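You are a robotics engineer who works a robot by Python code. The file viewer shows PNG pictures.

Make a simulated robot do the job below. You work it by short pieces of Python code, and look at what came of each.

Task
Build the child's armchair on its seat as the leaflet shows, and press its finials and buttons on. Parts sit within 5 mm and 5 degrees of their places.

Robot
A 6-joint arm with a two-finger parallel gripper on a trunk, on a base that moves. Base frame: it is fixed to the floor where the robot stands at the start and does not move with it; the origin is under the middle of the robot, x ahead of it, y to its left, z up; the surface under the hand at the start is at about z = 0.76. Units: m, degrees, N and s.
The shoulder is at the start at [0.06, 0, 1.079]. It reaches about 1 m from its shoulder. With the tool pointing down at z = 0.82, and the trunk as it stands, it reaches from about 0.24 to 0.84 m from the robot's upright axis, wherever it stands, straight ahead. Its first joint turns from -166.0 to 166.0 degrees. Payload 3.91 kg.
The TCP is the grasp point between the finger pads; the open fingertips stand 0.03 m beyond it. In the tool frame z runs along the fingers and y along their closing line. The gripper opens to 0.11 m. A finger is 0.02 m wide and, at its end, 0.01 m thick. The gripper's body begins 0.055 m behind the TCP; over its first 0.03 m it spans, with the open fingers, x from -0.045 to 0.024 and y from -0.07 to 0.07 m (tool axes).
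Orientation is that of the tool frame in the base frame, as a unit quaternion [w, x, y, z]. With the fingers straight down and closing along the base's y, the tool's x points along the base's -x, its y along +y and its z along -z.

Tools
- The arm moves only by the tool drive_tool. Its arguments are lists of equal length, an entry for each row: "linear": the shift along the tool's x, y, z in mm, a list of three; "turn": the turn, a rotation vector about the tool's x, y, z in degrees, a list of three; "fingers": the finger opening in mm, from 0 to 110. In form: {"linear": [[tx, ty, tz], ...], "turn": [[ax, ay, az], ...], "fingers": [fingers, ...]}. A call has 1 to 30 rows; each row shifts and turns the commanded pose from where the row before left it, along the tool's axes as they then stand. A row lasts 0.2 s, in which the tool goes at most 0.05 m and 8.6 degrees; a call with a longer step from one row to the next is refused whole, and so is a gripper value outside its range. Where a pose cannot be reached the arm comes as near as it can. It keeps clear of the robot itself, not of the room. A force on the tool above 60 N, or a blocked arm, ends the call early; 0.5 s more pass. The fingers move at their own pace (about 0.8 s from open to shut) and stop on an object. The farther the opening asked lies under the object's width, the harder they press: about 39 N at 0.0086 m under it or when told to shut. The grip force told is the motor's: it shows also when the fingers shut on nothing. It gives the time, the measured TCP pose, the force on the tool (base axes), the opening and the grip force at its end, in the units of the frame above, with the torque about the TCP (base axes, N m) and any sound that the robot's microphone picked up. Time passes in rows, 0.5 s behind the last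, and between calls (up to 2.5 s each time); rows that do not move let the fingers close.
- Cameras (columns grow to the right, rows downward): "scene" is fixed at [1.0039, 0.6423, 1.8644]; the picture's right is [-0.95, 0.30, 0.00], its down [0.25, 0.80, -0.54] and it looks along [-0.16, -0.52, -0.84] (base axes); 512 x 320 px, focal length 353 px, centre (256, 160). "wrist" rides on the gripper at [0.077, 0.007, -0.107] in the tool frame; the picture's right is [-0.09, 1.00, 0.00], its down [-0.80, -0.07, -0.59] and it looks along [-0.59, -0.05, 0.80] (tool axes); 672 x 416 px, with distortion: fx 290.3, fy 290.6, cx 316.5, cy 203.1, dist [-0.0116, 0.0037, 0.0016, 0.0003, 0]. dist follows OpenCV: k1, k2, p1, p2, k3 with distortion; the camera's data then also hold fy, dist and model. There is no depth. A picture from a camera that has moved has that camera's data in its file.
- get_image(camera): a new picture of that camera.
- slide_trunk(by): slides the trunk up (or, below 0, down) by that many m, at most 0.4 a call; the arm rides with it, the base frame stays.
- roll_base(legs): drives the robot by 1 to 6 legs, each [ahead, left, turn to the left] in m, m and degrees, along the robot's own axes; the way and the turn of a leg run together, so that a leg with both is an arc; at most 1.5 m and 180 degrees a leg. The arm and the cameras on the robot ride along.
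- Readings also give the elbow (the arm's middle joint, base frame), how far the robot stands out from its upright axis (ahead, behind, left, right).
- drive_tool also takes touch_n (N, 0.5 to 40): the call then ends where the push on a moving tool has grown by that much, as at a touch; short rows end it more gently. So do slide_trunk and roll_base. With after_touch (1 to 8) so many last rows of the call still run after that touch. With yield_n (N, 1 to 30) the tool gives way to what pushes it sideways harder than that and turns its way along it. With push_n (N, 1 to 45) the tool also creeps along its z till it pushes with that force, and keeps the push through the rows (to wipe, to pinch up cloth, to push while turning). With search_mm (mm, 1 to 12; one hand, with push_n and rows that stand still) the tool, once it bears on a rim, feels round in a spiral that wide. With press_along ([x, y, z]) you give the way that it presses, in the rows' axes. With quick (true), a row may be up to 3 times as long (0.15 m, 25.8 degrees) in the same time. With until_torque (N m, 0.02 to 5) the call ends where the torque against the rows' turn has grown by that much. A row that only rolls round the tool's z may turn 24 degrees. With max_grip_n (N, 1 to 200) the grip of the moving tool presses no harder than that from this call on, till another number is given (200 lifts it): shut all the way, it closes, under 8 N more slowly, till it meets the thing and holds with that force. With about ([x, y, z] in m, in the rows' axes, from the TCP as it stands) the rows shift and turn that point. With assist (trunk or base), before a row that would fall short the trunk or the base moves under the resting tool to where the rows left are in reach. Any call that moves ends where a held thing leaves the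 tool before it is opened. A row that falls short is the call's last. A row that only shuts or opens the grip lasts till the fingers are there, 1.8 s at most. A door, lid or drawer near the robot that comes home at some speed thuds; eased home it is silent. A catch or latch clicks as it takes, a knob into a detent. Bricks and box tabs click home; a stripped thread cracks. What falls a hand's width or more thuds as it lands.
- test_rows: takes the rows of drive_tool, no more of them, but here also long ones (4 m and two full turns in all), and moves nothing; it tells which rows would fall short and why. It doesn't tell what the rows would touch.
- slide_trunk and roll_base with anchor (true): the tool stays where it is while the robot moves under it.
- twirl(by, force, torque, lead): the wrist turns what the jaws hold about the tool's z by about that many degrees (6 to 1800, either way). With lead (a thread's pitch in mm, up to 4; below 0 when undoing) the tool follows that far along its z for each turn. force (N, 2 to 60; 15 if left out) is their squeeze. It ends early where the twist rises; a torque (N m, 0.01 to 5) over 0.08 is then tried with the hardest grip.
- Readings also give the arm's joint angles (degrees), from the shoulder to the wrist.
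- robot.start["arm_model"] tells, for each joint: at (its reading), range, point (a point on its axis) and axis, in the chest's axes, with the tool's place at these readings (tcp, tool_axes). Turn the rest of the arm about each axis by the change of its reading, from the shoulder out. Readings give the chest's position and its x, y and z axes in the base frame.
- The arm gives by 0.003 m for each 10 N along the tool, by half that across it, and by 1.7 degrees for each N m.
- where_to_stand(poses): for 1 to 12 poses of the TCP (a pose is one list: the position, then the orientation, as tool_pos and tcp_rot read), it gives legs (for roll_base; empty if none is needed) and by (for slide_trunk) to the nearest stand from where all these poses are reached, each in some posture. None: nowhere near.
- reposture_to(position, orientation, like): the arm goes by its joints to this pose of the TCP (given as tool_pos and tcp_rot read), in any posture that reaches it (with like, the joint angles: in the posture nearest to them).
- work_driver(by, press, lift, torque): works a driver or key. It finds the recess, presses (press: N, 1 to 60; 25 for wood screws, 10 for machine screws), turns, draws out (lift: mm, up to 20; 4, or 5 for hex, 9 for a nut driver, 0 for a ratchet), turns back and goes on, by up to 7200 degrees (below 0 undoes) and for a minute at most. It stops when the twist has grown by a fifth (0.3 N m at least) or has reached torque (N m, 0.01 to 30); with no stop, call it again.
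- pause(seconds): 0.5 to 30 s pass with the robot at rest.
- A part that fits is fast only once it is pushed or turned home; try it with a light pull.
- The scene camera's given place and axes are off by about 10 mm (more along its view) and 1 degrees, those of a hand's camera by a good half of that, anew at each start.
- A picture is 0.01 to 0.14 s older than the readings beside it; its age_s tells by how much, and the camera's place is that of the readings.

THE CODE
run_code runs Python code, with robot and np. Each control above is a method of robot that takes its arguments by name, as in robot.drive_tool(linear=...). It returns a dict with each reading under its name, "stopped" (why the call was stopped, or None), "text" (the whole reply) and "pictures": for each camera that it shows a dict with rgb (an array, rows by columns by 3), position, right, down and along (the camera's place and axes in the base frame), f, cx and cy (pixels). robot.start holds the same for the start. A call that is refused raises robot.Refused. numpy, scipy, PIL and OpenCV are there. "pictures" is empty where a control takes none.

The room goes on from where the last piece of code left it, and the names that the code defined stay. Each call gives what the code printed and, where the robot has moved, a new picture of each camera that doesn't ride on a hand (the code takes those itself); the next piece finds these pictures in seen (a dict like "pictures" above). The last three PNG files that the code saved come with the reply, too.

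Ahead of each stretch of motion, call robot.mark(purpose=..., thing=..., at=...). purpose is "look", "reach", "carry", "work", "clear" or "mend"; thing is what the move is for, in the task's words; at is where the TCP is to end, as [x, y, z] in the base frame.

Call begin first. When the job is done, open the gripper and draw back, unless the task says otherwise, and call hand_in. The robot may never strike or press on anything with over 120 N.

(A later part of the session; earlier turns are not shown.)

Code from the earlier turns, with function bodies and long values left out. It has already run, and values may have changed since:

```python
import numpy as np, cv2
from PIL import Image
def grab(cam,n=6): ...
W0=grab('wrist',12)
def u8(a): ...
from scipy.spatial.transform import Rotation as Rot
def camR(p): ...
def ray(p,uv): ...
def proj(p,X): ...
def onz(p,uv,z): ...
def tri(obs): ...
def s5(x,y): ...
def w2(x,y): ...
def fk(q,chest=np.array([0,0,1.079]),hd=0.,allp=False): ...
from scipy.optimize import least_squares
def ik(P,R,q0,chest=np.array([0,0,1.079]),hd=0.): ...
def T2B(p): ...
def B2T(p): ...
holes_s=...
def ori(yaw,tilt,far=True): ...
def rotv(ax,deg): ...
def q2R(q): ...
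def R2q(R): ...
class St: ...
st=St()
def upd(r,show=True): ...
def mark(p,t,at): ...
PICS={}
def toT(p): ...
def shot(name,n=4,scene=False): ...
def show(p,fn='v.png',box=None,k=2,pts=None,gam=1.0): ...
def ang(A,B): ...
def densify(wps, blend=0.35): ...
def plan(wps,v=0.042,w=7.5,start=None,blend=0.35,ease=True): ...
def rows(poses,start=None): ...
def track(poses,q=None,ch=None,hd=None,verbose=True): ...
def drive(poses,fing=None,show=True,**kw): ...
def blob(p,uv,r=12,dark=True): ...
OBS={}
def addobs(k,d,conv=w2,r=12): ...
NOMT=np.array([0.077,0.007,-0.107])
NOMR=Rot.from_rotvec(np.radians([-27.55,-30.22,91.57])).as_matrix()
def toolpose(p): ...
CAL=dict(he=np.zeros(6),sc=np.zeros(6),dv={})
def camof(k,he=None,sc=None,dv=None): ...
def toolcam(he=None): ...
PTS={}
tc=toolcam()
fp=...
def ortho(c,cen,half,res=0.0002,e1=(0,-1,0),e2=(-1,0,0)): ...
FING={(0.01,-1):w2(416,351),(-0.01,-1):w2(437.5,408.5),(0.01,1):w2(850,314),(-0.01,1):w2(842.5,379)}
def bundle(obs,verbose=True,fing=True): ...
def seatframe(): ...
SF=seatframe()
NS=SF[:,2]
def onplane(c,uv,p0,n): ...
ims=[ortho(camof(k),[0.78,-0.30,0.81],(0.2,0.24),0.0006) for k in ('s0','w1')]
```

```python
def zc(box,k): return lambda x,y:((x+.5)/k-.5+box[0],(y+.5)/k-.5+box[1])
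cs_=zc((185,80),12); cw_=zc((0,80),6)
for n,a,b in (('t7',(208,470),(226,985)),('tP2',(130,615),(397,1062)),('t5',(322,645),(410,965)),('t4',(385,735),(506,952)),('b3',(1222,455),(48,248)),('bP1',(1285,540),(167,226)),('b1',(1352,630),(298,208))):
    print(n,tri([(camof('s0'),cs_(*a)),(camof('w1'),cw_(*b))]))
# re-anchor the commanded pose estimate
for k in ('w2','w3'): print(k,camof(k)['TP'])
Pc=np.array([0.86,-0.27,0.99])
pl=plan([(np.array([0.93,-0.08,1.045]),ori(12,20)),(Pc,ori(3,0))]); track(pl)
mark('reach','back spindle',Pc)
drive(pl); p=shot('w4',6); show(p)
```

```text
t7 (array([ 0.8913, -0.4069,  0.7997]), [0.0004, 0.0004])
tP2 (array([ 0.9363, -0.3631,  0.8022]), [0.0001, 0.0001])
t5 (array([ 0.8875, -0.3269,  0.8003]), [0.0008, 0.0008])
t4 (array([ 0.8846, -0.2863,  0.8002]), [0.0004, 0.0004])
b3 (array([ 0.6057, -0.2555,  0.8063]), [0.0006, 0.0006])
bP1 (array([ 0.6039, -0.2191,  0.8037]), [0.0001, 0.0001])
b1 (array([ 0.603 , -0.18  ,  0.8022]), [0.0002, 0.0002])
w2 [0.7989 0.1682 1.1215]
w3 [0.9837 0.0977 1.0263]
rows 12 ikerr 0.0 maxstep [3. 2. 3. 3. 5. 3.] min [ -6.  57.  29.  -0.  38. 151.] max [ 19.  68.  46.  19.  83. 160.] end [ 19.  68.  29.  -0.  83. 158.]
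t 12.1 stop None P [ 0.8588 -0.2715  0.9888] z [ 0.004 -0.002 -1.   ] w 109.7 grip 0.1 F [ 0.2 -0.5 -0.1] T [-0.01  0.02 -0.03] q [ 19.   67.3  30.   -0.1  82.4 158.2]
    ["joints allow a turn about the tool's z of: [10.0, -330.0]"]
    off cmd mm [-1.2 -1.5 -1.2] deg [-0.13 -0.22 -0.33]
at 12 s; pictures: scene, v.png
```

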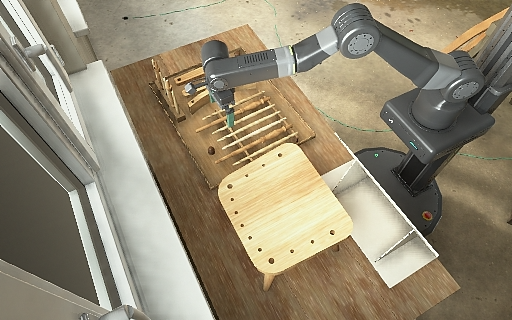

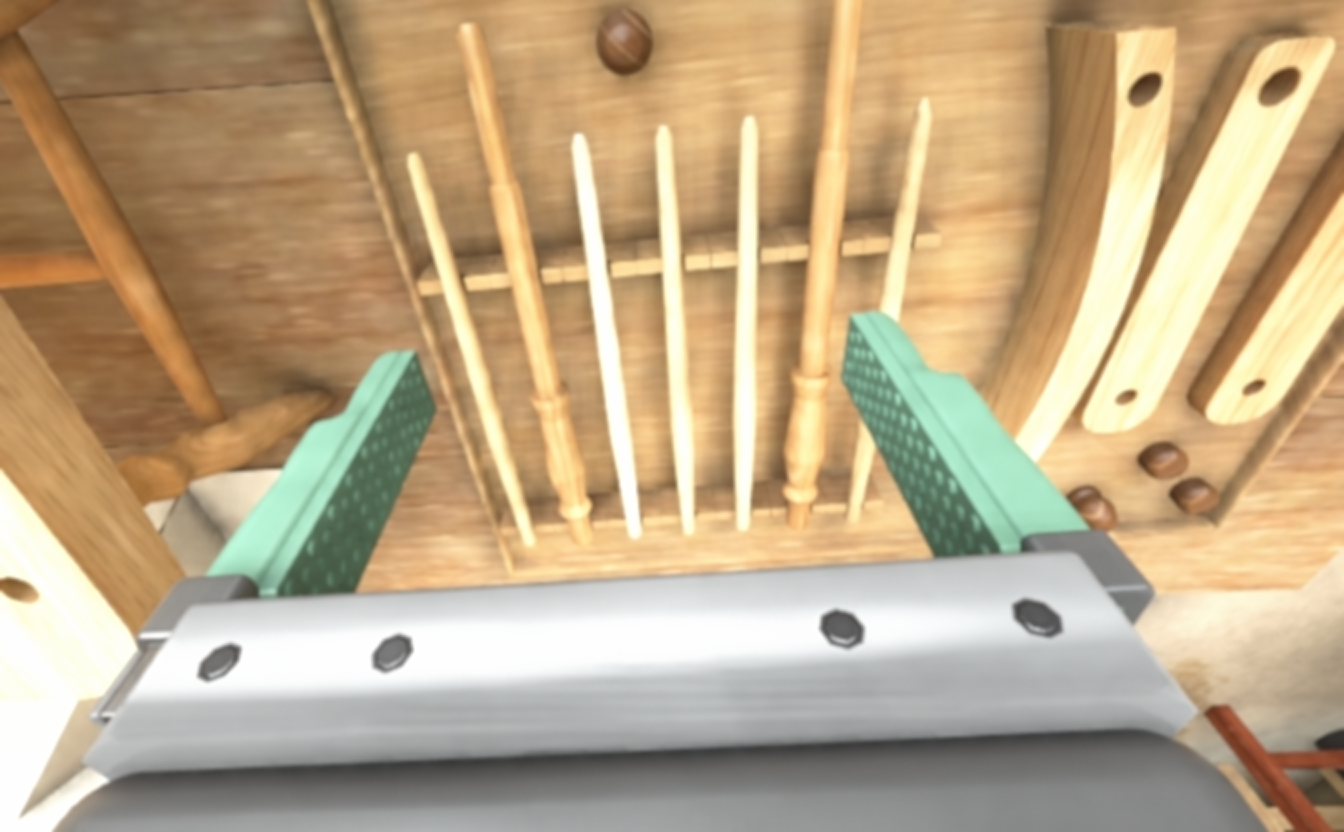

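```python
cs1=zc((130,30),7)
addobs('w4',{'crB':(1145,89),'arm2B':(1279,86),'arm2F':(1127,397),'arm1F':(1254,386)},r=13)
addobs('s0',{'crB':(313,357),'arm2B':(287,308),'arm2F':(479,228),'arm1F':(437,170),'arm1B':(247,247),'crF':(594,243)},s5,4)
addobs('w0',{'arm1F':(53,521),'arm2F':(101,506),'crF':(99,474)},r=4)
addobs('w4',{'stR':(14,589)},r=13)
for n,a,b,c in (('t7',(208,470),(226,985),(926,100)),('t5',(322,645),(410,965),(750,118)),('t4',(385,735),(506,952),(663,127)),('f3',(1222,455),(48,248),(635,537)),('f1',(1352,630),(298,208),(531,545))):
    OBS[('s0',n)]=np.array(cs_(*a));OBS[('w1',n)]=np.array(cw_(*b));OBS[('w4',n)]=np.array(w2(*c))
bundle(OBS); SF=seatframe(); NS=SF[:,2]
for n in PTS:
    if n not in holes_s or n=='b3': print(n,PTS[n])
im=ortho(camof('w4'),[0.78,-0.29,0.80],(0.16,0.20),0.00033)
Image.fromarray(u8(im)).save('h.png')
```

```text
he [3.9201 0.628  5.4166] [-0.1196  0.0861  0.1499] sd [0.6788 0.3138 1.4208] [0.0748 0.1064 0.0968]
sc [ 0.8767 -1.3973 -0.2181] [ 1.1183 -0.4441  0.3232] z 0.9481784822444587 0.0016393367726077945 slope [-5.8408 -0.0289] [0.2233 0.1198] finger [0.0274 0.0095 0.0551]
fing rms 0.31 max 0.45 
s0 rms 0.17 max 0.93 
w0 rms 0.08 max 0.15 [ 0.4 -0.2 -0.2]
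w1 rms 0.19 max 0.65 [-0.1 -0.1  0.8]
w2 rms 0.04 max 0.08 [-0.1  0.7 -0.2]
w3 rms 0.04 max 0.06 [-0.1 -0.3 -0.2]
w4 rms 0.21 max 0.63 [-0.1 -0.  -0.2]
b3 [0.972  0.0996 0.9377]
arm1F [ 0.7124 -0.6668  0.7841]
arm2B [ 0.891  -0.5615  0.8009]
arm2F [ 0.708  -0.5876  0.7839]
crB [ 0.8947 -0.4904  0.8158]
crF [ 0.6456 -0.4979  0.8166]
f1 [ 0.6028 -0.1826  0.7988]
f3 [ 0.6067 -0.2615  0.799 ]
t4 [ 0.885  -0.2873  0.7976]
t5 [ 0.8872 -0.3273  0.7986]
t7 [ 0.8911 -0.4069  0.7979]
at 12 s; pictures: h.png
```

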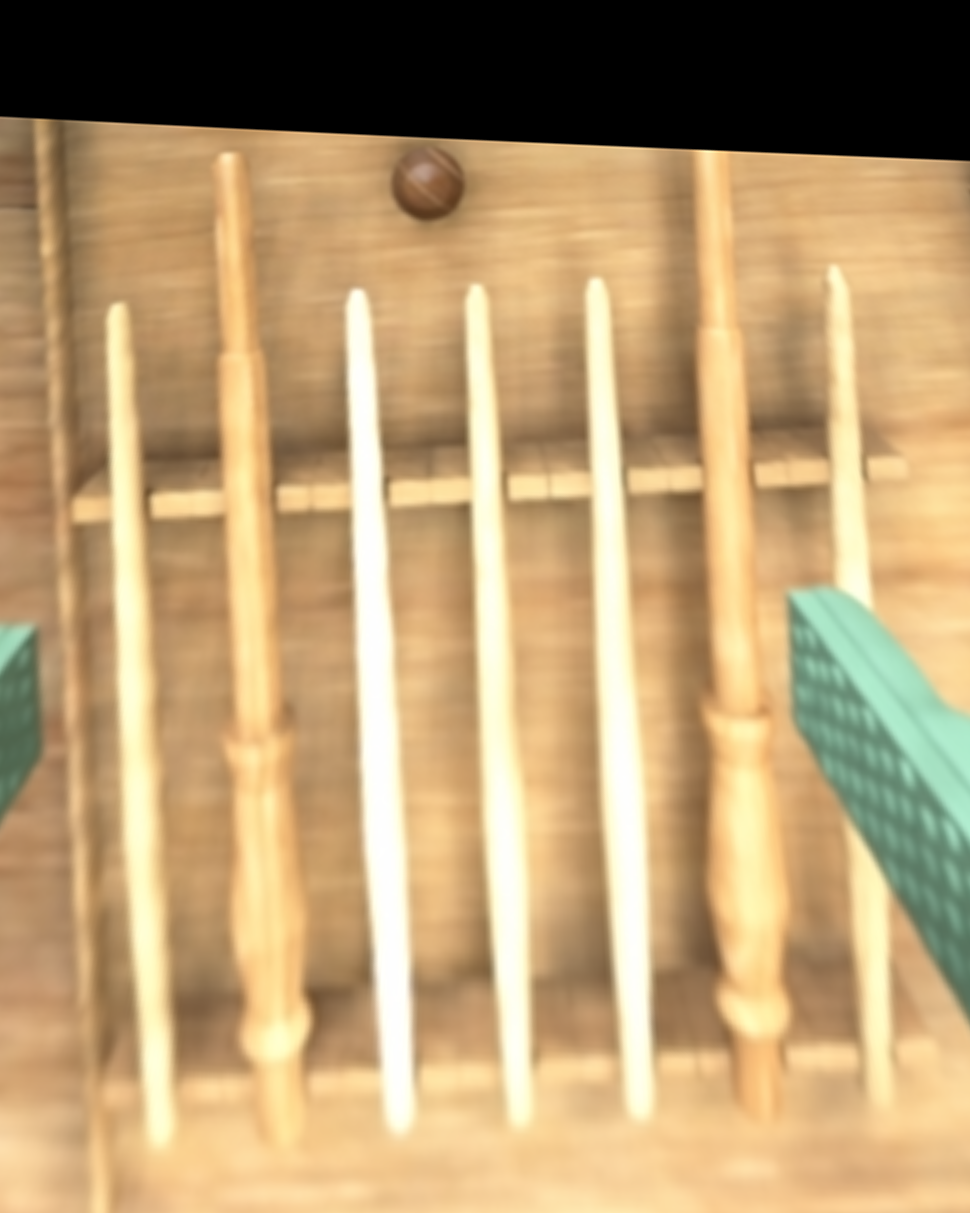

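```python
from scipy.spatial import cKDTree
print('leaflet corners',tri([(camof('w0'),w2(1188,322)),(camof('w1'),w2(931,275)),(camof('s0'),(1313/3-.3,768/3-.3))]),tri([(camof('w0'),w2(447,498)),(camof('w1'),w2(116,361)),(camof('s0'),(1004/3-.3,398/3-.3))]))
outl=[(441,815),(450,775),(490,735),(610,648),(765,567),(800,565),(840,580),(950,725),(1105,945),(1115,985),(1100,1022),(900,1130),(745,1213),(700,1218),(660,1205),(630,1170),(540,1010),(455,865)]
SO=np.array([onplane(camof('s0'),s5(*u),PTS['b3'],NS) for u in outl]); print(SO.round(3))
def seg(a,b,d=0.006):
    a=np.array(a,float);b=np.array(b,float); n=int(np.linalg.norm(b-a)/d)+2; return a+np.linspace(0,1,n)[:,None]*(b-a)
c=SO.mean(0); ring=np.vstack([seg(SO[i],SO[(i+1)%len(SO)]) for i in range(len(SO))])
OB={'seat':(np.vstack([c+(ring-c)*s for s in np.linspace(0.04,1,25)]+[ring-NS*h for h in (0.012,0.024,0.036)]),0.0)}
LA=tri([(camof('w0'),w2(1188,322)),(camof('w1'),w2(931,275))])[0];LB=tri([(camof('w0'),w2(447,498)),(camof('w1'),w2(116,361))])[0]
OB['leaflet']=(np.vstack([seg(LA+np.array([-0.1,0,-0.27])*t,LB+np.array([-0.1,0,-0.27])*t,0.01) for t in np.linspace(0,1,20)]),0.002)
OB['table']=(np.array([[u,v,0.766] for u in np.arange(0.45,1.15,0.01) for v in np.arange(-0.85,0.52,0.01)]),0)
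def boxd(X,lo,hi): return np.linalg.norm(np.maximum(np.maximum(np.array(lo)-X,X-np.array(hi)),0),axis=1)
def capd(X,a,b,r):
    d=b-a;t=np.clip((X-a)@d/(d@d),0,1); return np.linalg.norm(X-a-t[:,None]*d,axis=1)-r
def clear(poses,qs,w=30,held=None,skip=(),ch=None,hd=None,lim=0.03):
    ch=st.ch if ch is None else ch; hd=st.hd if hd is None else hd
    best={}
    for i,((P,R),q) in enumerate(zip(poses,qs[1:])):
        _,_,pts=fk(q,ch,hd,True); wc=P-R[:,2]*0.205
        # forearm axis and wrist
        R5=None; el=pts[2]; f5=pts[3]
        Pq,Rq=fk(np.r_[q[:4],q[4]+1,q[5]],ch,hd); P0,R0=fk(q,ch,hd); a6=Rot.from_matrix(Rq@R0.T).as_rotvec(); a6/=np.linalg.norm(a6)
        fe=wc+a6*0.065
        for n,(X,r0) in OB.items():
            if n in skip: continue
            Y=(X-P)@R; h=w/2000
            d={'fing':np.minimum(np.minimum(boxd(Y,(-.01,h,0.0),(.01,h+.01,.028)),boxd(Y,(-.01,-h-.01,0.0),(.01,-h,.028))),np.minimum(boxd(Y,(-.01,h,-.055),(.01,h+.017,0.003)),boxd(Y,(-.01,-h-.017,-.055),(.01,-h,0.003)))),
               'body':np.minimum(boxd(Y,(-.045,-.07,-.085),(.024,.07,-.055)),boxd(Y,(-.05,-.06,-.135),(.04,.06,-.085))),
               'cam':boxd(Y,(.04,-.025,-.15),(.102,.04,-.092)),
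               'wrist':np.minimum(capd(X,P-R[:,2]*0.15,wc,0.05),capd(X,wc,fe,0.052)),
               'fore':capd(X,el,fe,0.05)}
            if held is not None:
                for j,(a,b,r) in enumerate(held): d['held%d'%j]=capd(Y,np.array(a),np.array(b),r)
            for m,x in d.items():
                x=x.min()-r0
                if x<best.get((m,n),(lim,0))[0]: best[(m,n)]=(x,i)
    print('  near:',{f'{m}-{n}':(round(x*1000),i) for (m,n),(x,i) in best.items()})
def fuse(k=0.6,show=True):
    p=toT(robot.get_image(camera='wrist')['pictures']['wrist']); p.update(P=st.P,R=st.R,q=st.q,ch=st.ch,hd=st.hd)
    P,R=toolpose(p); dP=P-st.cP; dr=Rot.from_matrix(R@st.cR.T).as_rotvec()
    if show: print('    fused-cmd mm',(dP*1000).round(1),'deg',np.degrees(dr).round(2))
    st.cP=st.cP+k*dP; st.cR=Rot.from_rotvec(k*dr).as_matrix()@st.cR
fuse(0.9)
def opx(x,y): return np.array([0.78-(y-606)*0.00033,-0.29-(x-485)*0.00033,0.7987])
RACK={1:(opx(160,1135),opx(118,303)),'P1':(opx(283,1128),opx(230,153)),3:(opx(400,1125),opx(358,289)),4:(opx(520,1118),opx(477,285)),5:(opx(640,1110),opx(597,278)),'P2':(opx(760,1105),opx(712,130)),7:(opx(881,1097),opx(835,266))}
for k,(a,b) in RACK.items(): print(k,a,np.linalg.norm(b-a).round(4),np.degrees(np.arctan2(*(b-a)[[1,0]])).round(2))
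def graspLong(k,d=0.10,tilt=-20,roll=0,depth=0.013):
    f,t=RACK[k]; a=(t-f)/np.linalg.norm(t-f); R=rotv(a,roll)@ori(np.degrees(np.arctan2(a[1],a[0])),tilt)
    P=f+a*d-R[:,2]*depth; return P,R,R.T@(f-P),R.T@a
def insPose(hole,foot,ax,al,h,tilt=70):
    R=SF@ori(al,tilt); cur=R@ax; v=np.cross(cur,NS); R=Rot.from_rotvec(v).as_matrix()@R
    return hole+NS*h-R@foot,R
Pg,Rg,foot,ax=graspLong(3); print(Pg,foot,ax)
pl1=plan([(Pg-Rg[:,2]*0.07,Rg),(Pg,Rg)]); qs,_=track(pl1); clear(pl1,qs,26)
def carryLong(Pg,Rg,Pi,Ri,al=25):
    return [(Pg+[0.004,0,0.06],Rg),(np.array([0.78,min(Pg[1]*0.5-0.08,-0.17),1.03]),ori(al*0.8,35)),(np.array([Pi[0]-0.065,(Pi[1]-0.1)*0.6,Pi[2]+0.035]),SF@ori(al+3,68)),(Pi+NS*0.025-[0.012,0.005,0],Ri),(Pi,Ri)]
Pi,Ri=insPose(PTS['b5'],foot,ax,25,0.015)
pl2=plan(carryLong(Pg,Rg,Pi,Ri),start=(Pg,Rg)); qs2,_=track(pl2,qs[-1]); clear(pl2,qs2,12,[(foot,foot+ax*0.276,0.006)]); print(qs2.round(0))
```

```text
leaflet corners (array([0.6048, 0.4214, 1.0253]), [0.0002, 0.0004, 0.0006]) (array([0.6135, 0.0018, 1.0248]), [0.0006, 0.0007, 0.0003])
[[ 0.988 -0.023  0.936]
 [ 0.973 -0.044  0.938]
 [ 0.941 -0.055  0.941]
 [ 0.851 -0.071  0.95 ]
 [ 0.742 -0.072  0.961]
 [ 0.723 -0.062  0.963]
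 [ 0.708 -0.04   0.965]
 [ 0.704  0.077  0.965]
 [ 0.706  0.232  0.965]
 [ 0.714  0.253  0.964]
 [ 0.733  0.266  0.962]
 [ 0.855  0.263  0.95 ]
 [ 0.946  0.26   0.94 ]
 [ 0.967  0.251  0.938]
 [ 0.982  0.235  0.937]
 [ 0.988  0.212  0.936]
 [ 0.99   0.111  0.936]
 [ 0.995  0.01   0.935]]
    fused-cmd mm [-1.7 -1.2 -0.8] deg [-0.19 -0.25 -0.31]
1 [ 0.6054 -0.1827  0.7987] 0.2749 2.89
P1 [ 0.6077 -0.2233  0.7987] 0.3222 3.11
3 [ 0.6087 -0.2619  0.7987] 0.2762 2.88
4 [ 0.611  -0.3015  0.7987] 0.2753 2.96
5 [ 0.6137 -0.3411  0.7987] 0.2749 2.96
P2 [ 0.6153 -0.3807  0.7987] 0.3221 2.82
7 [ 0.618  -0.4207  0.7987] 0.2746 3.17
[ 0.713  -0.2567  0.8109] [-0.094   0.      0.0472] [ 0.9397 -0.     -0.342 ]
rows 8 ikerr 0.0 maxstep [0. 2. 5. 2. 4. 1.] min [ 19.  67.  30.  -8.  71. 158.] max [ 20.  72.  56.  -0.  82. 161.] end [ 20.  72.  56.  -8.  71. 161.]
  near: {'fing-table': (15, 7)}
rows 21 ikerr 0.0 maxstep [4. 5. 3. 9. 6. 7.] min [-9. 42. 56. -8. 17. 97.] max [ 22.  72.  72.  73.  74. 161.] end [ -8.  53.  58.  72.  17. 104.]
  near: {'fing-table': (30, 0), 'held0-seat': (5, 12)}
[[ 20.  72.  56.  -8.  71. 161.]
 [ 20.  71.  56.  -8.  72. 161.]
 [ 20.  68.  56.  -8.  74. 161.]
 [ 20.  64.  59.  -6.  71. 158.]
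 [ 20.  60.  62.  -2.  66. 154.]
 [ 20.  56.  65.   2.  60. 150.]
 [ 21.  53.  67.   7.  56. 144.]
 [ 21.  50.  69.  12.  52. 138.]
 [ 22.  47.  70.  19.  48. 131.]
 [ 22.  45.  71.  27.  46. 124.]
 [ 21.  43.  72.  36.  43. 117.]
 [ 19.  42.  72.  43.  41. 112.]
 [ 17.  42.  72.  49.  39. 109.]
 [ 14.  42.  72.  54.  37. 106.]
 [ 11.  42.  71.  60.  35. 103.]
 [  8.  42.  70.  66.  34. 100.]
 [  5.  43.  69.  71.  32.  97.]
 [  2.  45.  67.  73.  28.  97.]
 [ -3.  47.  64.  72.  24. 100.]
 [ -7.  49.  61.  70.  19. 105.]
 [ -9.  51.  59.  69.  17. 106.]
 [ -8.  53.  58.  72.  17. 104.]]
at 12 s; pictures: none, as the robot has not moved
```

```python
mark('reach','back spindle',Pg)
pl1=plan([(Pg-Rg[:,2]*0.07,Rg),(Pg,Rg)])
drive(pl1,27); fuse()
p=shot('g3'); c=camof('g3'); f,t=RACK[3]
show(p,pts=proj(c,seg(f,t,0.02)))
```

```text
t 14.1 stop None P [ 0.711  -0.2574  0.8126] z [-0.345 -0.018 -0.939] w 26.4 grip 0.1 F [-0.1 -0.1  1.1] T [0.01 0.02 0.03] q [ 19.8  72.   56.   -8.2  70.9 160.9]
    ["joints allow a turn about the tool's z of: [10.0, -330.0]"]
    off cmd mm [-2.1 -0.7  1.7] deg [0.05 0.19 0.23]
    fused-cmd mm [-2.2 -0.3  1.7] deg [0.09 0.21 0.25]
at 14 s; pictures: scene, v.png
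```

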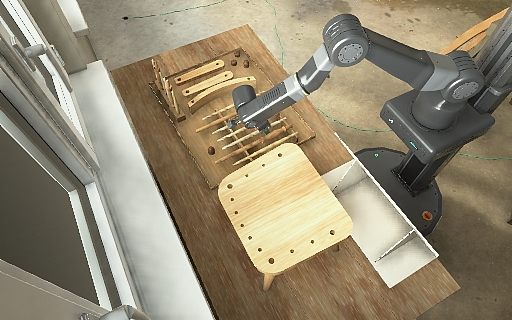

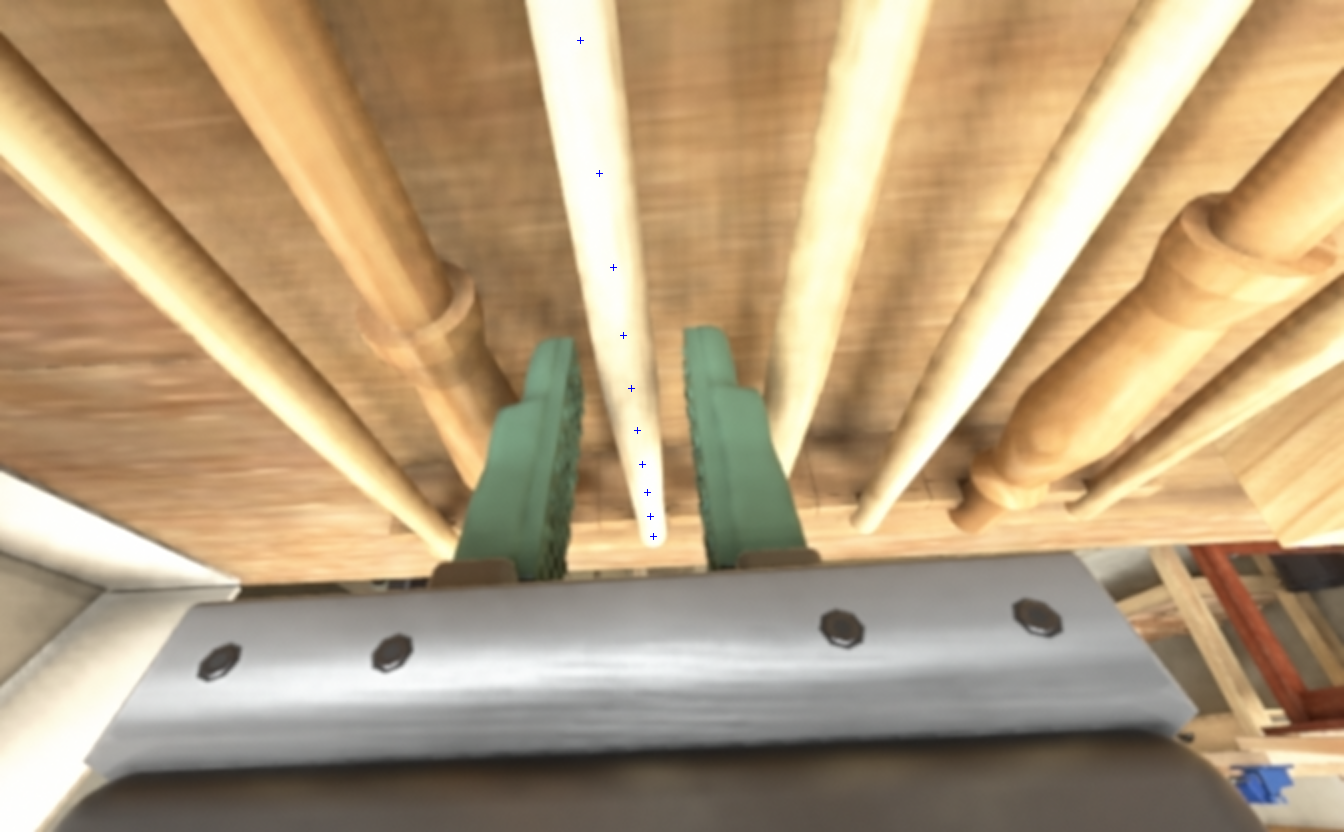

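```python
from scipy.ndimage import map_coordinates, gaussian_filter1d
def rodedges(c,f,a,ss,rad,win=0.003):
    # for stations ss along the axis: lateral centre offset and radius, from colour edges
    out=[]
    for s in ss:
        X=f+a*s; d=X-c['position']; n=np.cross(a,d); n/=np.linalg.norm(n); r=rad(s) if callable(rad) else rad
        t=np.arange(-r-win-0.002,r+win+0.002,0.0001); prof=0
        uv0=proj(c,X)[0]
        if not(3<uv0[0]<c['rgb'].shape[1]-3 and 3<uv0[1]<c['rgb'].shape[0]-3): continue
        for ds in np.linspace(-0.003,0.003,5):
            uv=proj(c,X+a*ds+t[:,None]*n); prof=prof+np.array([map_coordinates(c['rgb'][...,j],[uv[:,1],uv[:,0]],order=1,mode='nearest') for j in range(3)])
        px=np.linalg.norm(d)/c['f']/0.0001
        g=np.linalg.norm(gaussian_filter1d(prof/5,max(px*0.6,1),axis=1,order=1),axis=0)*px
        e=[];q=[]
        for sg in (-1,1):
            m=np.abs(t-sg*r)<win; i=np.argmax(g*m); e.append(t[i]); q.append(g[i])
        out.append((s,(e[0]+e[1])/2,(e[1]-e[0])/2,min(q),X+n*(e[0]+e[1])/2,np.linalg.norm(d)))
    return out
def fitrod(f,a,items,prior=(0.004,0.004)):
    # items: list of (cam, edges); returns foot, axis
    e1=np.cross(a,[0.3,0.9,0.1]);e1/=np.linalg.norm(e1);e2=np.cross(a,e1)
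    def un(x):
        aa=a+(x[2]*e1+x[3]*e2)/0.2; return f+x[0]*e1+x[1]*e2,aa/np.linalg.norm(aa)
    def res(x):
        ff,aa=un(x); r=[x[0]/prior[0],x[1]/prior[0],x[2]/prior[1],x[3]/prior[1]]
        for c,ed in items:
            for s,o,rr,q,X,dist in ed:
                n=np.cross(aa,X-c['position']); n/=np.linalg.norm(n); r.append((ff-X)@n/(0.6*dist/c['f']))
        return np.array(r)
    s=least_squares(res,np.zeros(4),x_scale=0.001,loss='cauchy'); return un(s.x)+(np.median(np.abs(s.fun[4:])),)
radS=lambda s:np.interp(s,[0,0.025,0.1,0.25,0.276],[0.0045,0.0047,0.0062,0.0045,0.004])
for k in (1,3,4,5,7):
    f,t=RACK[k]; a=(t-f)/np.linalg.norm(t-f)
    it=[(camof(v),[e for e in rodedges(camof(v),f,a,np.arange(0.03,0.26,0.01),radS,0.002) if e[3]>8]) for v in ('w4','g3')]
    ff,aa,m=fitrod(f,a,it); print(k,ff,aa,round(m,2),[len(i[1]) for i in it])
    if k==3: print([(round(e[0],2),round(e[1]*1000,1),round(e[2]*1000,1)) for i in it for e in i[1]])
mark('reach','back spindle',st.cP)
drive([(st.cP,st.cR)],0); p=shot('g3c'); show(p,box=(170,0,470,300),k=3)
```

```text
1 [ 0.6054 -0.1813  0.7979] [ 0.9986  0.0526 -0.0064] 0.38 [23, 15]
3 [ 0.6087 -0.2619  0.7999] [0.9986 0.0522 0.003 ] 0.34 [23, 16]
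[(np.float64(0.03), np.float64(0.2), np.float64(5.4)), (np.float64(0.04), np.float64(0.2), np.float64(5.8)), (np.float64(0.05), np.float64(0.2), np.float64(5.9)), (np.float64(0.06), np.float64(0.1), np.float64(5.9)), (np.float64(0.07), np.float64(0.2), np.float64(6.2)), (np.float64(0.08), np.float64(0.4), np.float64(6.4)), (np.float64(0.09), np.float64(0.6), np.float64(6.7)), (np.float64(0.1), np.float64(0.6), np.float64(6.6)), (np.float64(0.11), np.float64(0.7), np.float64(6.5)), (np.float64(0.12), np.float64(0.7), np.float64(6.4)), (np.float64(0.13), np.float64(0.6), np.float64(6.3)), (np.float64(0.14), np.float64(0.8), np.float64(6.0)), (np.float64(0.15), np.float64(0.7), np.float64(5.9)), (np.float64(0.16), np.float64(0.5), np.float64(6.0)), (np.float64(0.17), np.float64(0.5), np.float64(5.7)), (np.float64(0.18), np.float64(0.7), np.float64(5.4)), (np.float64(0.19), np.float64(0.5), np.float64(5.6)), (np.float64(0.2), np.float64(0.5), np.float64(5.3)), (np.float64(0.21), np.float64(0.4), np.float64(4.8)), (np.float64(0.22), np.float64(0.4), np.float64(5.0)), (np.float64(0.23), np.float64(0.5), np.float64(4.7)), (np.float64(0.24), np.float64(0.5), np.float64(4.7)), (np.float64(0.25), np.float64(0.5), np.float64(4.5)), (np.float64(0.03), np.float64(0.0), np.float64(5.1)), (np.float64(0.04), np.float64(0.1), np.float64(5.3)), (np.float64(0.05), np.float64(-0.0), np.float64(5.6)), (np.float64(0.06), np.float64(0.0), np.float64(5.8)), (np.float64(0.07), np.float64(0.2), np.float64(6.0)), (np.float64(0.08), np.float64(0.4), np.float64(5.9)), (np.float64(0.09), np.float64(0.6), np.float64(5.9)), (np.float64(0.1), np.float64(0.0), np.float64(6.7)), (np.float64(0.11), np.float64(1.0), np.float64(5.9)), (np.float64(0.12), np.float64(1.0), np.float64(5.9)), (np.float64(0.13), np.float64(0.7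), np.float64(6.0)), (np.float64(0.14), np.float64(0.7), np.float64(5.9)), (np.float64(0.15), np.float64(0.7), np.float64(5.7)), (np.float64(0.16), np.float64(0.7), np.float64(5.5)), (np.float64(0.17), np.float64(0.5), np.float64(5.6)), (np.float64(0.18), np.float64(0.5), np.float64(5.5))]
4 [ 0.611  -0.3012  0.8049] [ 0.9978  0.0524 -0.0396] 0.35 [23, 11]
5 [ 0.6137 -0.3407  0.8006] [ 0.9987  0.0513 -0.0078] 0.24 [23, 15]
7 [ 0.618  -0.4213  0.7971] [0.9986 0.0532 0.0041] 0.15 [18, 8]
t 14.9 stop None P [ 0.7115 -0.257   0.8128] z [-0.348 -0.015 -0.937] w 12.5 grip 38.7 F [ 0.2 -0.4 -0.1] T [0.03 0.01 0.  ] q [ 19.8  72.   55.8  -8.1  71.1 160.9]
    ['mean force: [0.12, -0.2, -0.12]', "joints allow a turn about the tool's z of: [10.0, -330.0]"]
    off cmd mm [-0.2 -0.1  0.9] deg [0.13 0.28 0.06]
at 15 s; pictures: scene, v.png
```

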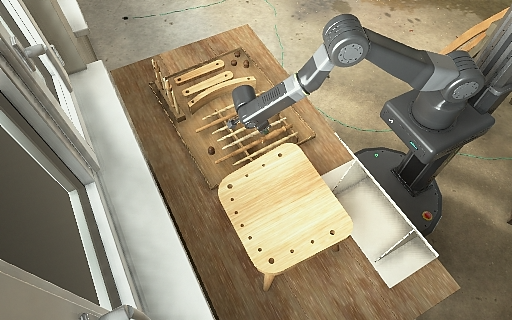

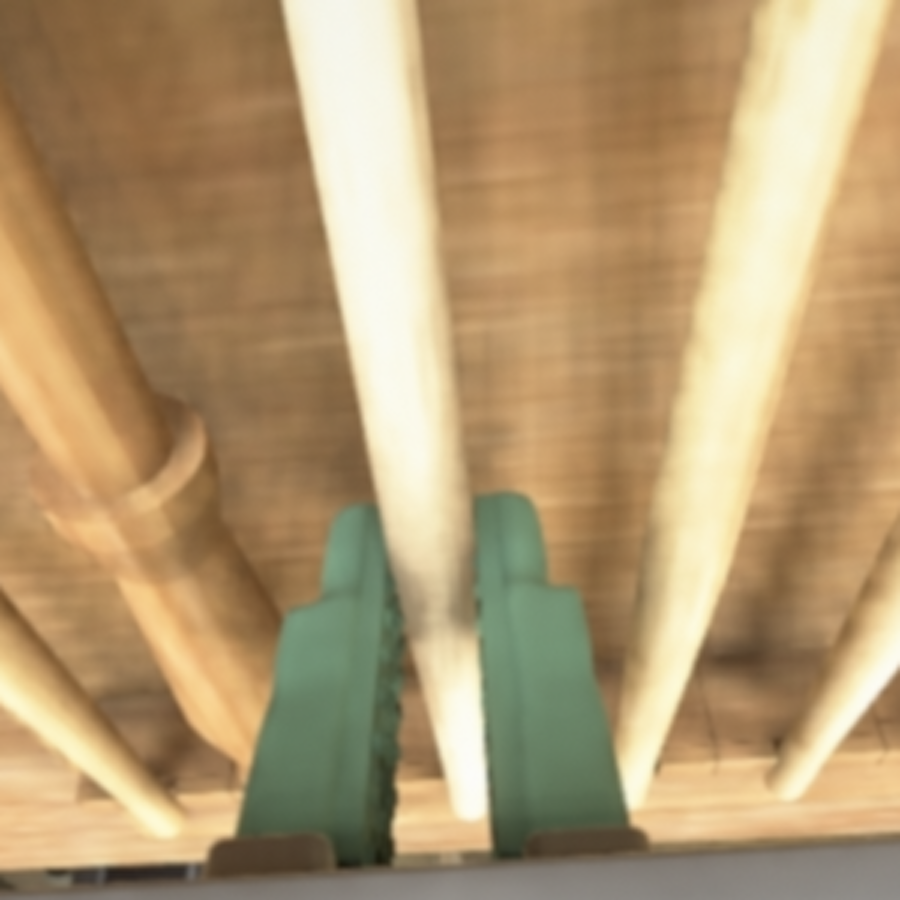

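```python
for k in RACK: RACK[k]=(np.r_[RACK[k][0][:2],0.7982],np.r_[RACK[k][1][:2],0.7982])
def inhandLong(k,views):
    f,t=RACK[k]; a=(t-f)/np.linalg.norm(t-f)
    fs=[];as_=[]
    for v in views:
        c=camof(v); fs.append(c['TR'].T@(f-c['TP'])); as_.append(c['TR'].T@a)
    f=np.mean(fs,0);a=np.mean(as_,0); print('inhand raw',f,a); f[1]=0;a[1]=0; return f,a/np.linalg.norm(a)
foot,ax=inhandLong(3,['g3','g3c']); fuse()
def carryLong(Pg,Rg,Pi,Ri,al=25):
    return [(Pg+[0.004,0,0.07],Rg),(np.array([0.78,min(Pg[1]*0.5-0.08,-0.18),1.05]),ori(al*0.85,35)),(np.array([Pi[0]-0.07,(Pi[1]-0.1)*0.6,Pi[2]+0.045]),SF@ori(al+3,68)),(Pi+NS*0.025-[0.012,0.005,0],Ri),(Pi,Ri)]
Pi,Ri=insPose(PTS['b5'],foot,ax,30,0.012)
pl2=plan(carryLong(st.cP,st.cR,Pi,Ri,30)); qs2,_=track(pl2); clear(pl2,qs2,12,[(foot,foot+ax*0.276,0.006)])
lin,tu=rows(pl2); print(robot.test_rows(linear=lin,turn=tu,fingers=[0]*len(pl2))['text'])
mark('carry','back spindle',Pi)
drive(pl2,0); fuse()
p=shot('i1',4,True); c=camof('i1')
F=c['TP']+c['TR']@foot; A=c['TR']@ax
show(p,box=(230,150,420,300),k=6,pts=proj(c,np.vstack([F,PTS['b5'],F+A*0.05,F+A*0.1,F+A*0.15])))
cs=camof('i1_s'); show(cs,'s1.png',box=(200,190,310,300),k=9,pts=proj(cs,np.vstack([F,PTS['b5'],F+A*0.05,F+A*0.2,F+A*0.276])))
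```

```text
inhand raw [-0.0912 -0.0009  0.0492] [ 0.9382  0.0047 -0.3461]
    fused-cmd mm [-0.3 -0.6  1. ] deg [0.05 0.17 0.13]
rows 22 ikerr 0.0 maxstep [4. 4. 3. 8. 5. 7.] min [-7. 41. 56. -8. 23. 95.] max [ 23.  72.  70.  74.  74. 161.] end [-7. 54. 57. 74. 23. 99.]
  near: {'held0-seat': (6, 21)}
every row is in reach
t 20.3 stop None P [0.962  0.1747 1.0537] z [ 0.771  0.472 -0.426] w 12.4 grip 38.5 F [0.1 0.5 0.2] T [-0.03  0.05  0.01] q [-6.3 53.7 56.8 74.1 23.8 99.4]
    ["joints allow a turn about the tool's z of: [70.0, -270.0]"]
    off cmd mm [ 1.5 -1.2 -0.3] deg [ 0.21  0.08 -0.1 ]
    fused-cmd mm [ 1.3 -0.8  0.1] deg [ 0.23  0.02 -0.06]
at 20 s; pictures: scene, v.png, s1.png
```

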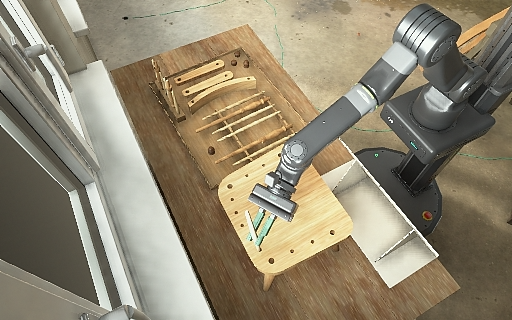

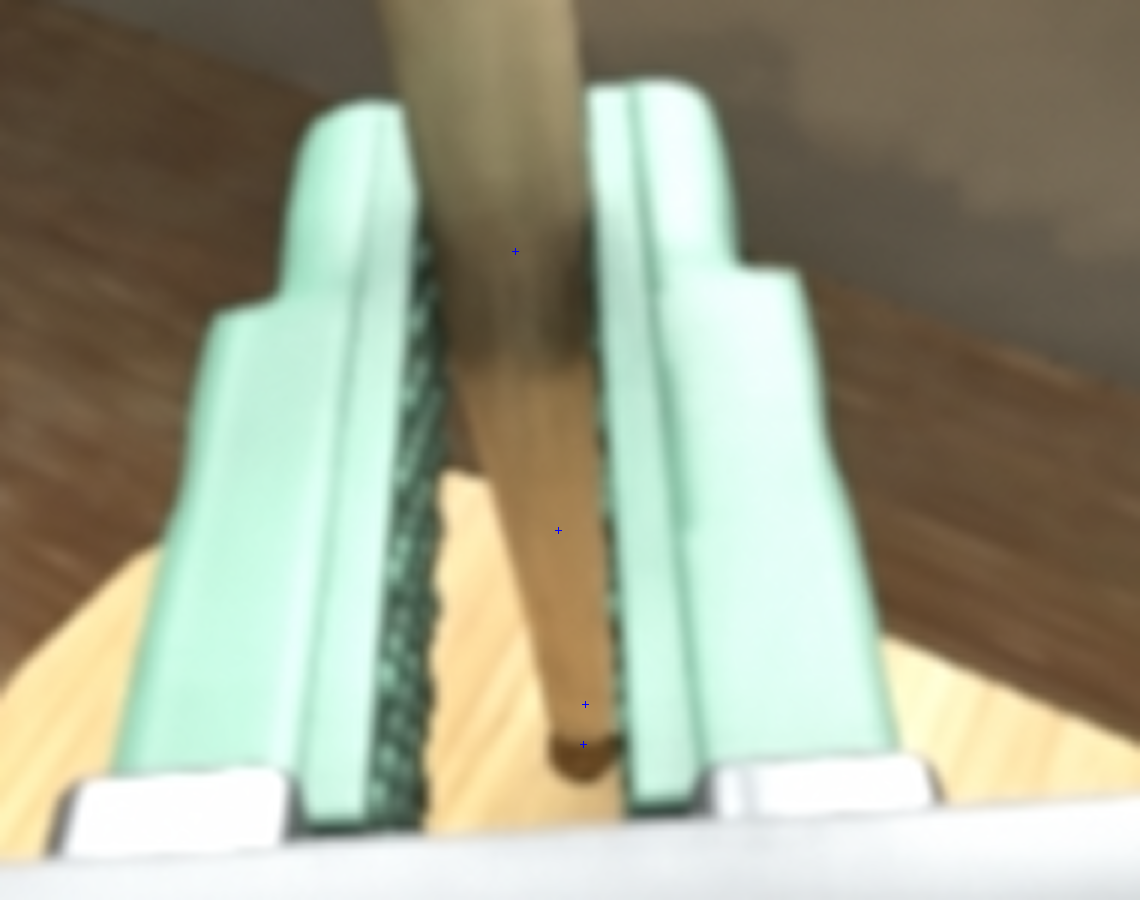

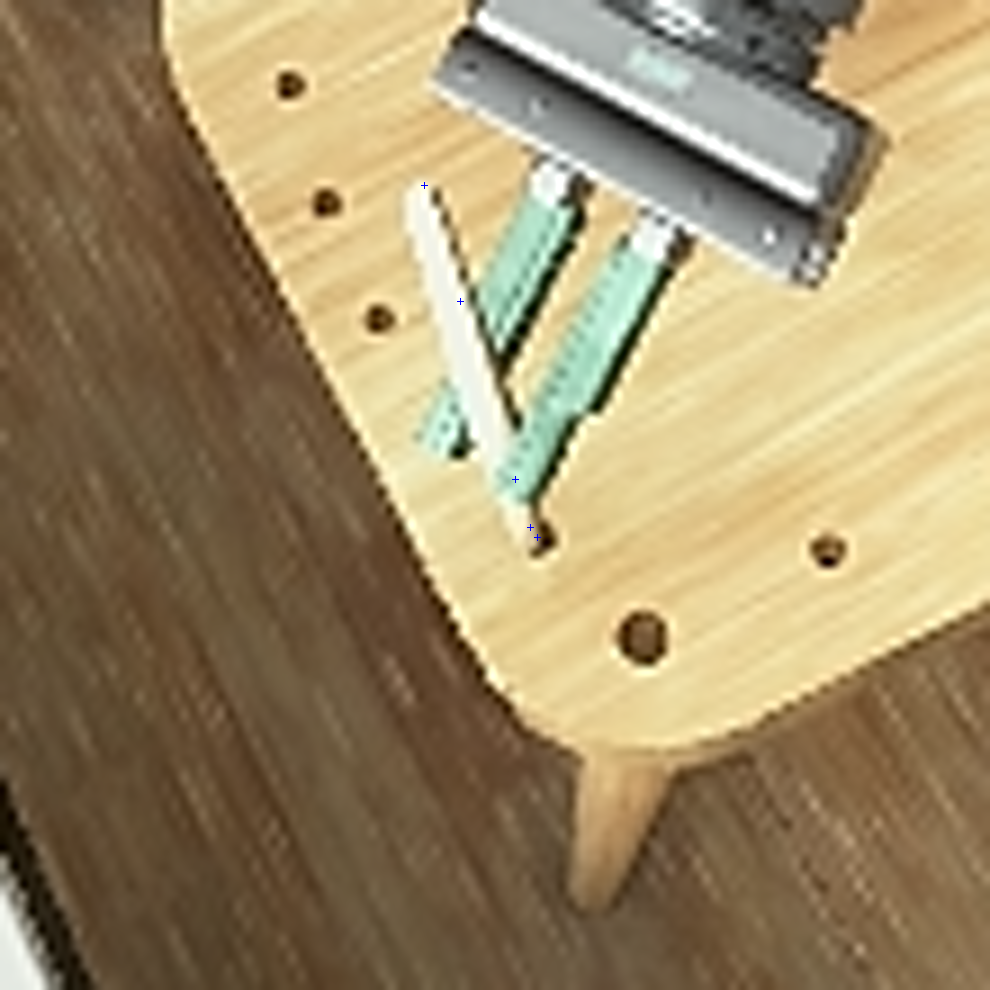

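```python
def line(P1,R1=None,step=0.004):
    R1=st.cR if R1 is None else R1
    return plan([(P1,R1)],v=step,w=2,ease=False)
def footh(hole,foot):
    d=SF.T@(st.P+st.R@foot-hole); return (d*1000).round(1)
hole=PTS['b5']+SF@np.array([-0.0004,-0.0002,0])
P1,R1=insPose(hole,foot,ax,30,0.004); P2,_=insPose(hole,foot,ax,30,-0.024)
mark('work','back spindle',P2)
pl=plan([(P1,R1),(P2,R1)],v=0.004,w=2,ease=False)
r=drive(pl,0,touch_n=6); print(footh(hole,foot), SF.T@st.F)
p=shot('i1b'); show(p,box=(230,150,420,300),k=5)
```

```text
t 22.9 stop None P [0.9569 0.1756 1.0187] z [ 0.772  0.474 -0.423] w 12.4 grip 38.7 F [0.3 0.7 3.1] T [ 0.05 -0.04 -0.01] q [-5.5 56.1 58.1 82.5 23.7 89.6]
    ["joints allow a turn about the tool's z of: [80.0, -260.0]"]
    off cmd mm [0.4 0.  0.5] deg [ 0.13 -0.19  0.06]
[  0.7   0.3 -23.4] [0.0347 0.7454 3.1198]
at 23 s; pictures: scene, v.png
```

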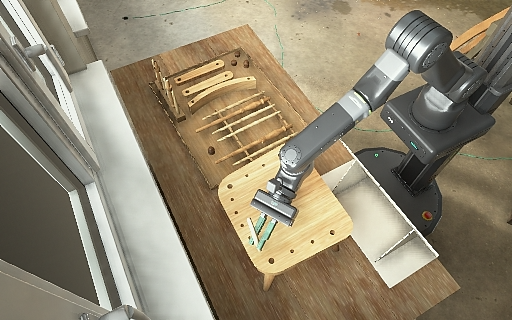

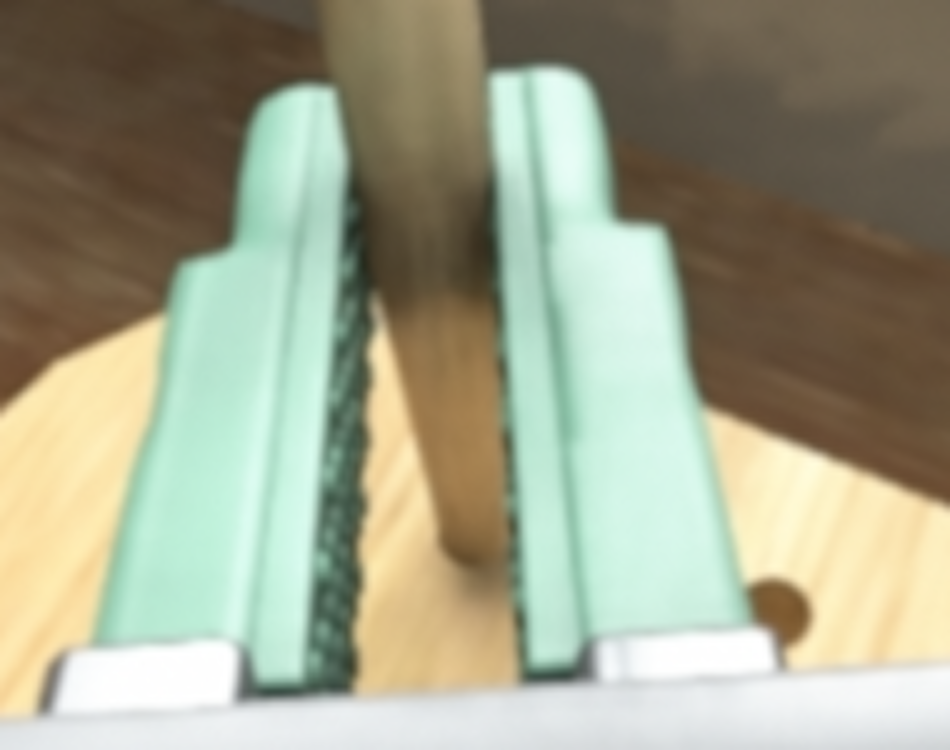

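```python
r=drive(line(st.cP-NS*0.014,step=0.002),0,touch_n=22); print(footh(hole,foot), SF.T@st.F)
print(r['text'])
p=shot('i1c'); show(p,box=(230,150,420,300),k=5)
```

```text
t 24.8 stop None P [0.9566 0.1746 1.0156] z [ 0.778  0.476 -0.409] w 12.5 grip 38.2 F [ 0.6  1.4 20.7] T [ 0.34 -0.16  0.01] q [-4.9 56.8 58.3 86.5 24.2 85.4]
    ["joints allow a turn about the tool's z of: [80.0, -260.0]"]
    off cmd mm [ 1.5 -1.  11.3] deg [ 0.58 -0.95 -0.02]
[  2.1  -0.  -26.3] [-1.5232  1.411  20.6523]
clock: 24.8
tool_pos: [0.9057, 0.3539, 1.0156]
tcp_rot: [-0.211, 0.791, 0.282, 0.501]
ft_force: [0.3, 1.5, 20.7]
wrist_torque: [0.36, -0.09, 0.01]
width: 0.0125
finger_force: 38.2
joint angles: [-4.9, 56.8, 0.0, 58.3, 86.5, 24.2, 85.4]
elbow: [0.4987, 0.1555, 1.355]
joints allow a turn about the tool's z of: [80.0, -260.0]
trunk travel left (down, up): [-0.494, 0.046]
robot x, y, heading: [0.1201, 0.0536, 10.8]
stands out: [0.862, 0.28, 0.28, 0.28]
chest position: [0.122, 0.0534, 1.0784]
chest axes: [[0.9821, 0.1884, 0.0], [-0.1884, 0.9821, -0.0001], [0.0, 0.0001, 1.0]]
at 25 s; pictures: scene, v.png
```

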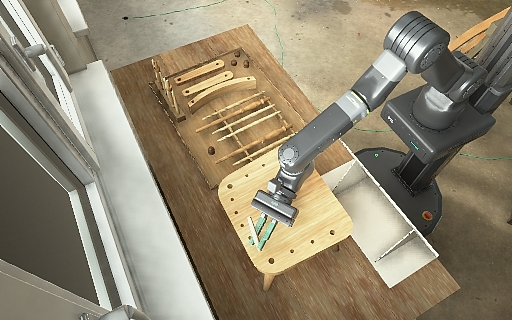

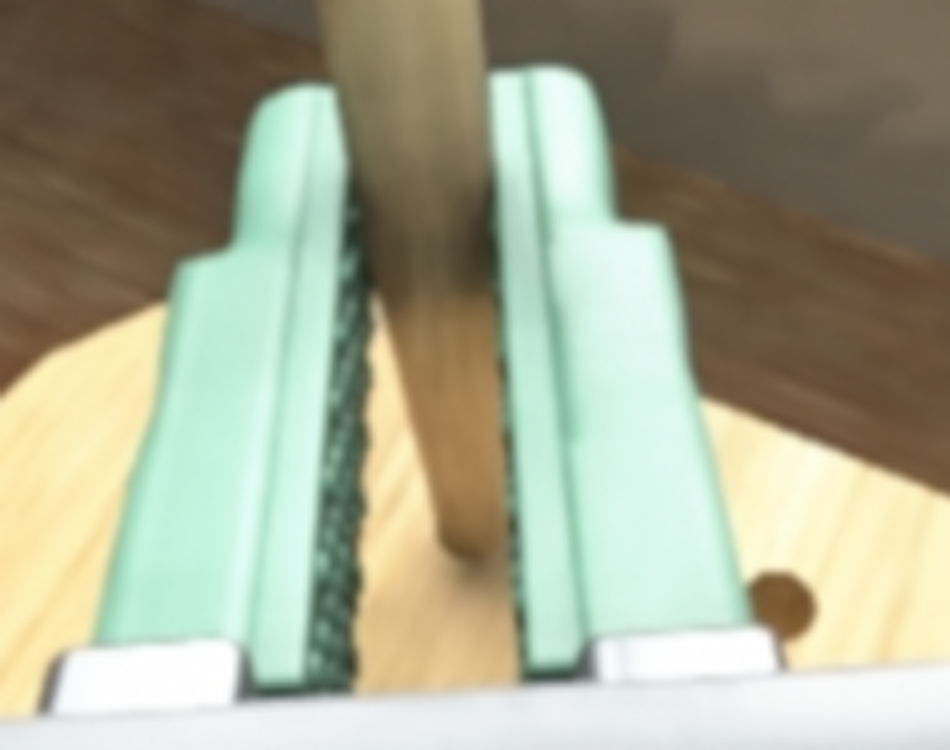

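```python
r=drive(line(st.cP-NS*0.005,step=0.002),0,touch_n=14); print(footh(hole,foot), SF.T@st.F)
p=shot('i1d')
for k in ('i1b','i1c','i1d'):
    c=camof(k); print(k,(SF.T@(c['TP']+c['TR']@foot-hole)*1000).round(1), blob(PICS[k],(230+780/5,150+610/5),10)[0])
Pz=st.cP+NS*0.016
r=drive(line(Pz+NS*0.003,step=0.004),0); print(footh(hole,foot), SF.T@st.F)
p=shot('i1e'); c=camof('i1e'); print((SF.T@(c['TP']+c['TR']@foot-hole)*1000).round(1), blob(p,(230+780/5,150+610/5),10)[0])
Image.fromarray(np.hstack([show(PICS[k],None,box=(290,220,400,295),k=4) for k in ('i1b','i1c','i1d','i1e')])).save('v.png')
```

```text
t 25.8 stop None P [0.9554 0.1755 1.0109] z [ 0.778  0.477 -0.409] w 12.6 grip 39.1 F [ 1.3  1.5 20.2] T [ 0.26 -0.3  -0.07] q [-4.8 57.2 58.5 87.9 24.2 83.9]
    ["joints allow a turn about the tool's z of: [80.0, -250.0]"]
    off cmd mm [ 0.9 -0.1 11.6] deg [ 0.53 -1.03  0.11]
[  1.5   0.9 -31.1] [-0.7505  1.4708 20.2288]
i1b [  0.6   0.6 -22.2] [385.4053 271.9024]
i1c [  1.9   0.1 -27. ] [385.7192 270.8596]
i1d [  2.2  -0.  -31.5] [386.2074 267.985 ]
t 27.3 stop None P [0.9569 0.1744 1.0178] z [ 0.771  0.472 -0.428] w 12.4 grip 39.4 F [-0.2  1.2 -1.1] T [0.01 0.01 0.  ] q [-5.5 56.1 58.1 82.2 23.6 89.9]
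    ["joints allow a turn about the tool's z of: [80.0, -260.0]"]
    off cmd mm [ 0.4 -1.2 -0.4] deg [-0.01  0.04  0.02]
[  0.3  -1.2 -24.4] [-0.0652  1.1569 -1.1123]
[  0.3   0.2 -23.5] [385.3182 271.4781]
at 27 s; pictures: scene, v.png
```

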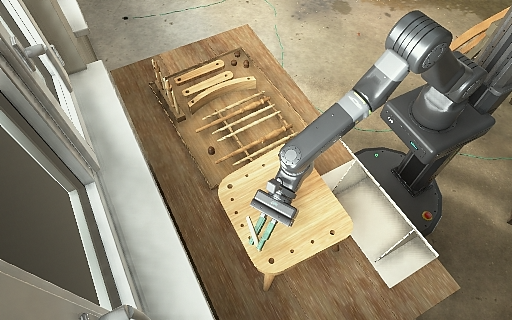

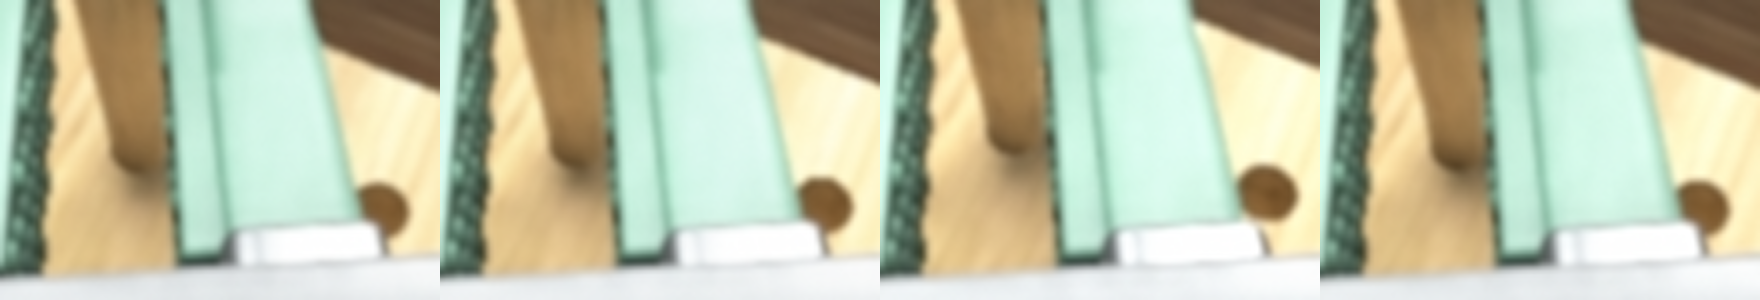

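```python
PICS['i1e_s']=toT(grab('scene',10)); ims=[]
for k in ('i1','i1e'):
    c=camof(k); cs=camof(k+'_s'); F=c['TP']+c['TR']@foot; A=c['TR']@ax
    top=F+A*0.276; uv=proj(cs,np.array([top,top+A*0.01]));print(uv)
    n=np.cross(A,top-cs['position']);n/=np.linalg.norm(n)
    im=u8(ortho(cs,top,(0.015,0.04),0.0001,e1=n,e2=-A)).copy(); im[400,::4]=(0,0,255); im[::4,150]=(0,0,255); ims.append(im)
Image.fromarray(np.hstack(ims)).save('h.png')
# grain shift in the wrist pictures, tool frame
tc=toolcam(); ims=[]
for k in ('g3c','i1','i1b','i1c','i1d','i1e'):
    q=dict(tc); q['rgb']=PICS[k]['rgb']; im=ortho(q,foot+ax*0.15,(0.009,0.04),0.0001,e1=(0,1,0),e2=-ax)
    g=im.mean(2); g=g-cv2.GaussianBlur(g,(0,0),25); ims.append(u8(128+g*14))
Image.fromarray(np.hstack(ims)).save('v.png')
print([np.round(blob(PICS['i1e_s'],OBS[('s0',n)],5)[0]-OBS[('s0',n)],2) for n in ('stL','pL','pR','b1')])
```

```text
[[246.6409 210.1396]
 [246.0583 208.2622]]
[[249.7734 216.7933]
 [249.2737 215.0962]]
[array([-0.14,  0.03]), array([-0.01, -0.03]), array([ 0.02, -0.  ]), array([0., 0.])]
at 27 s; pictures: h.png, v.png
```

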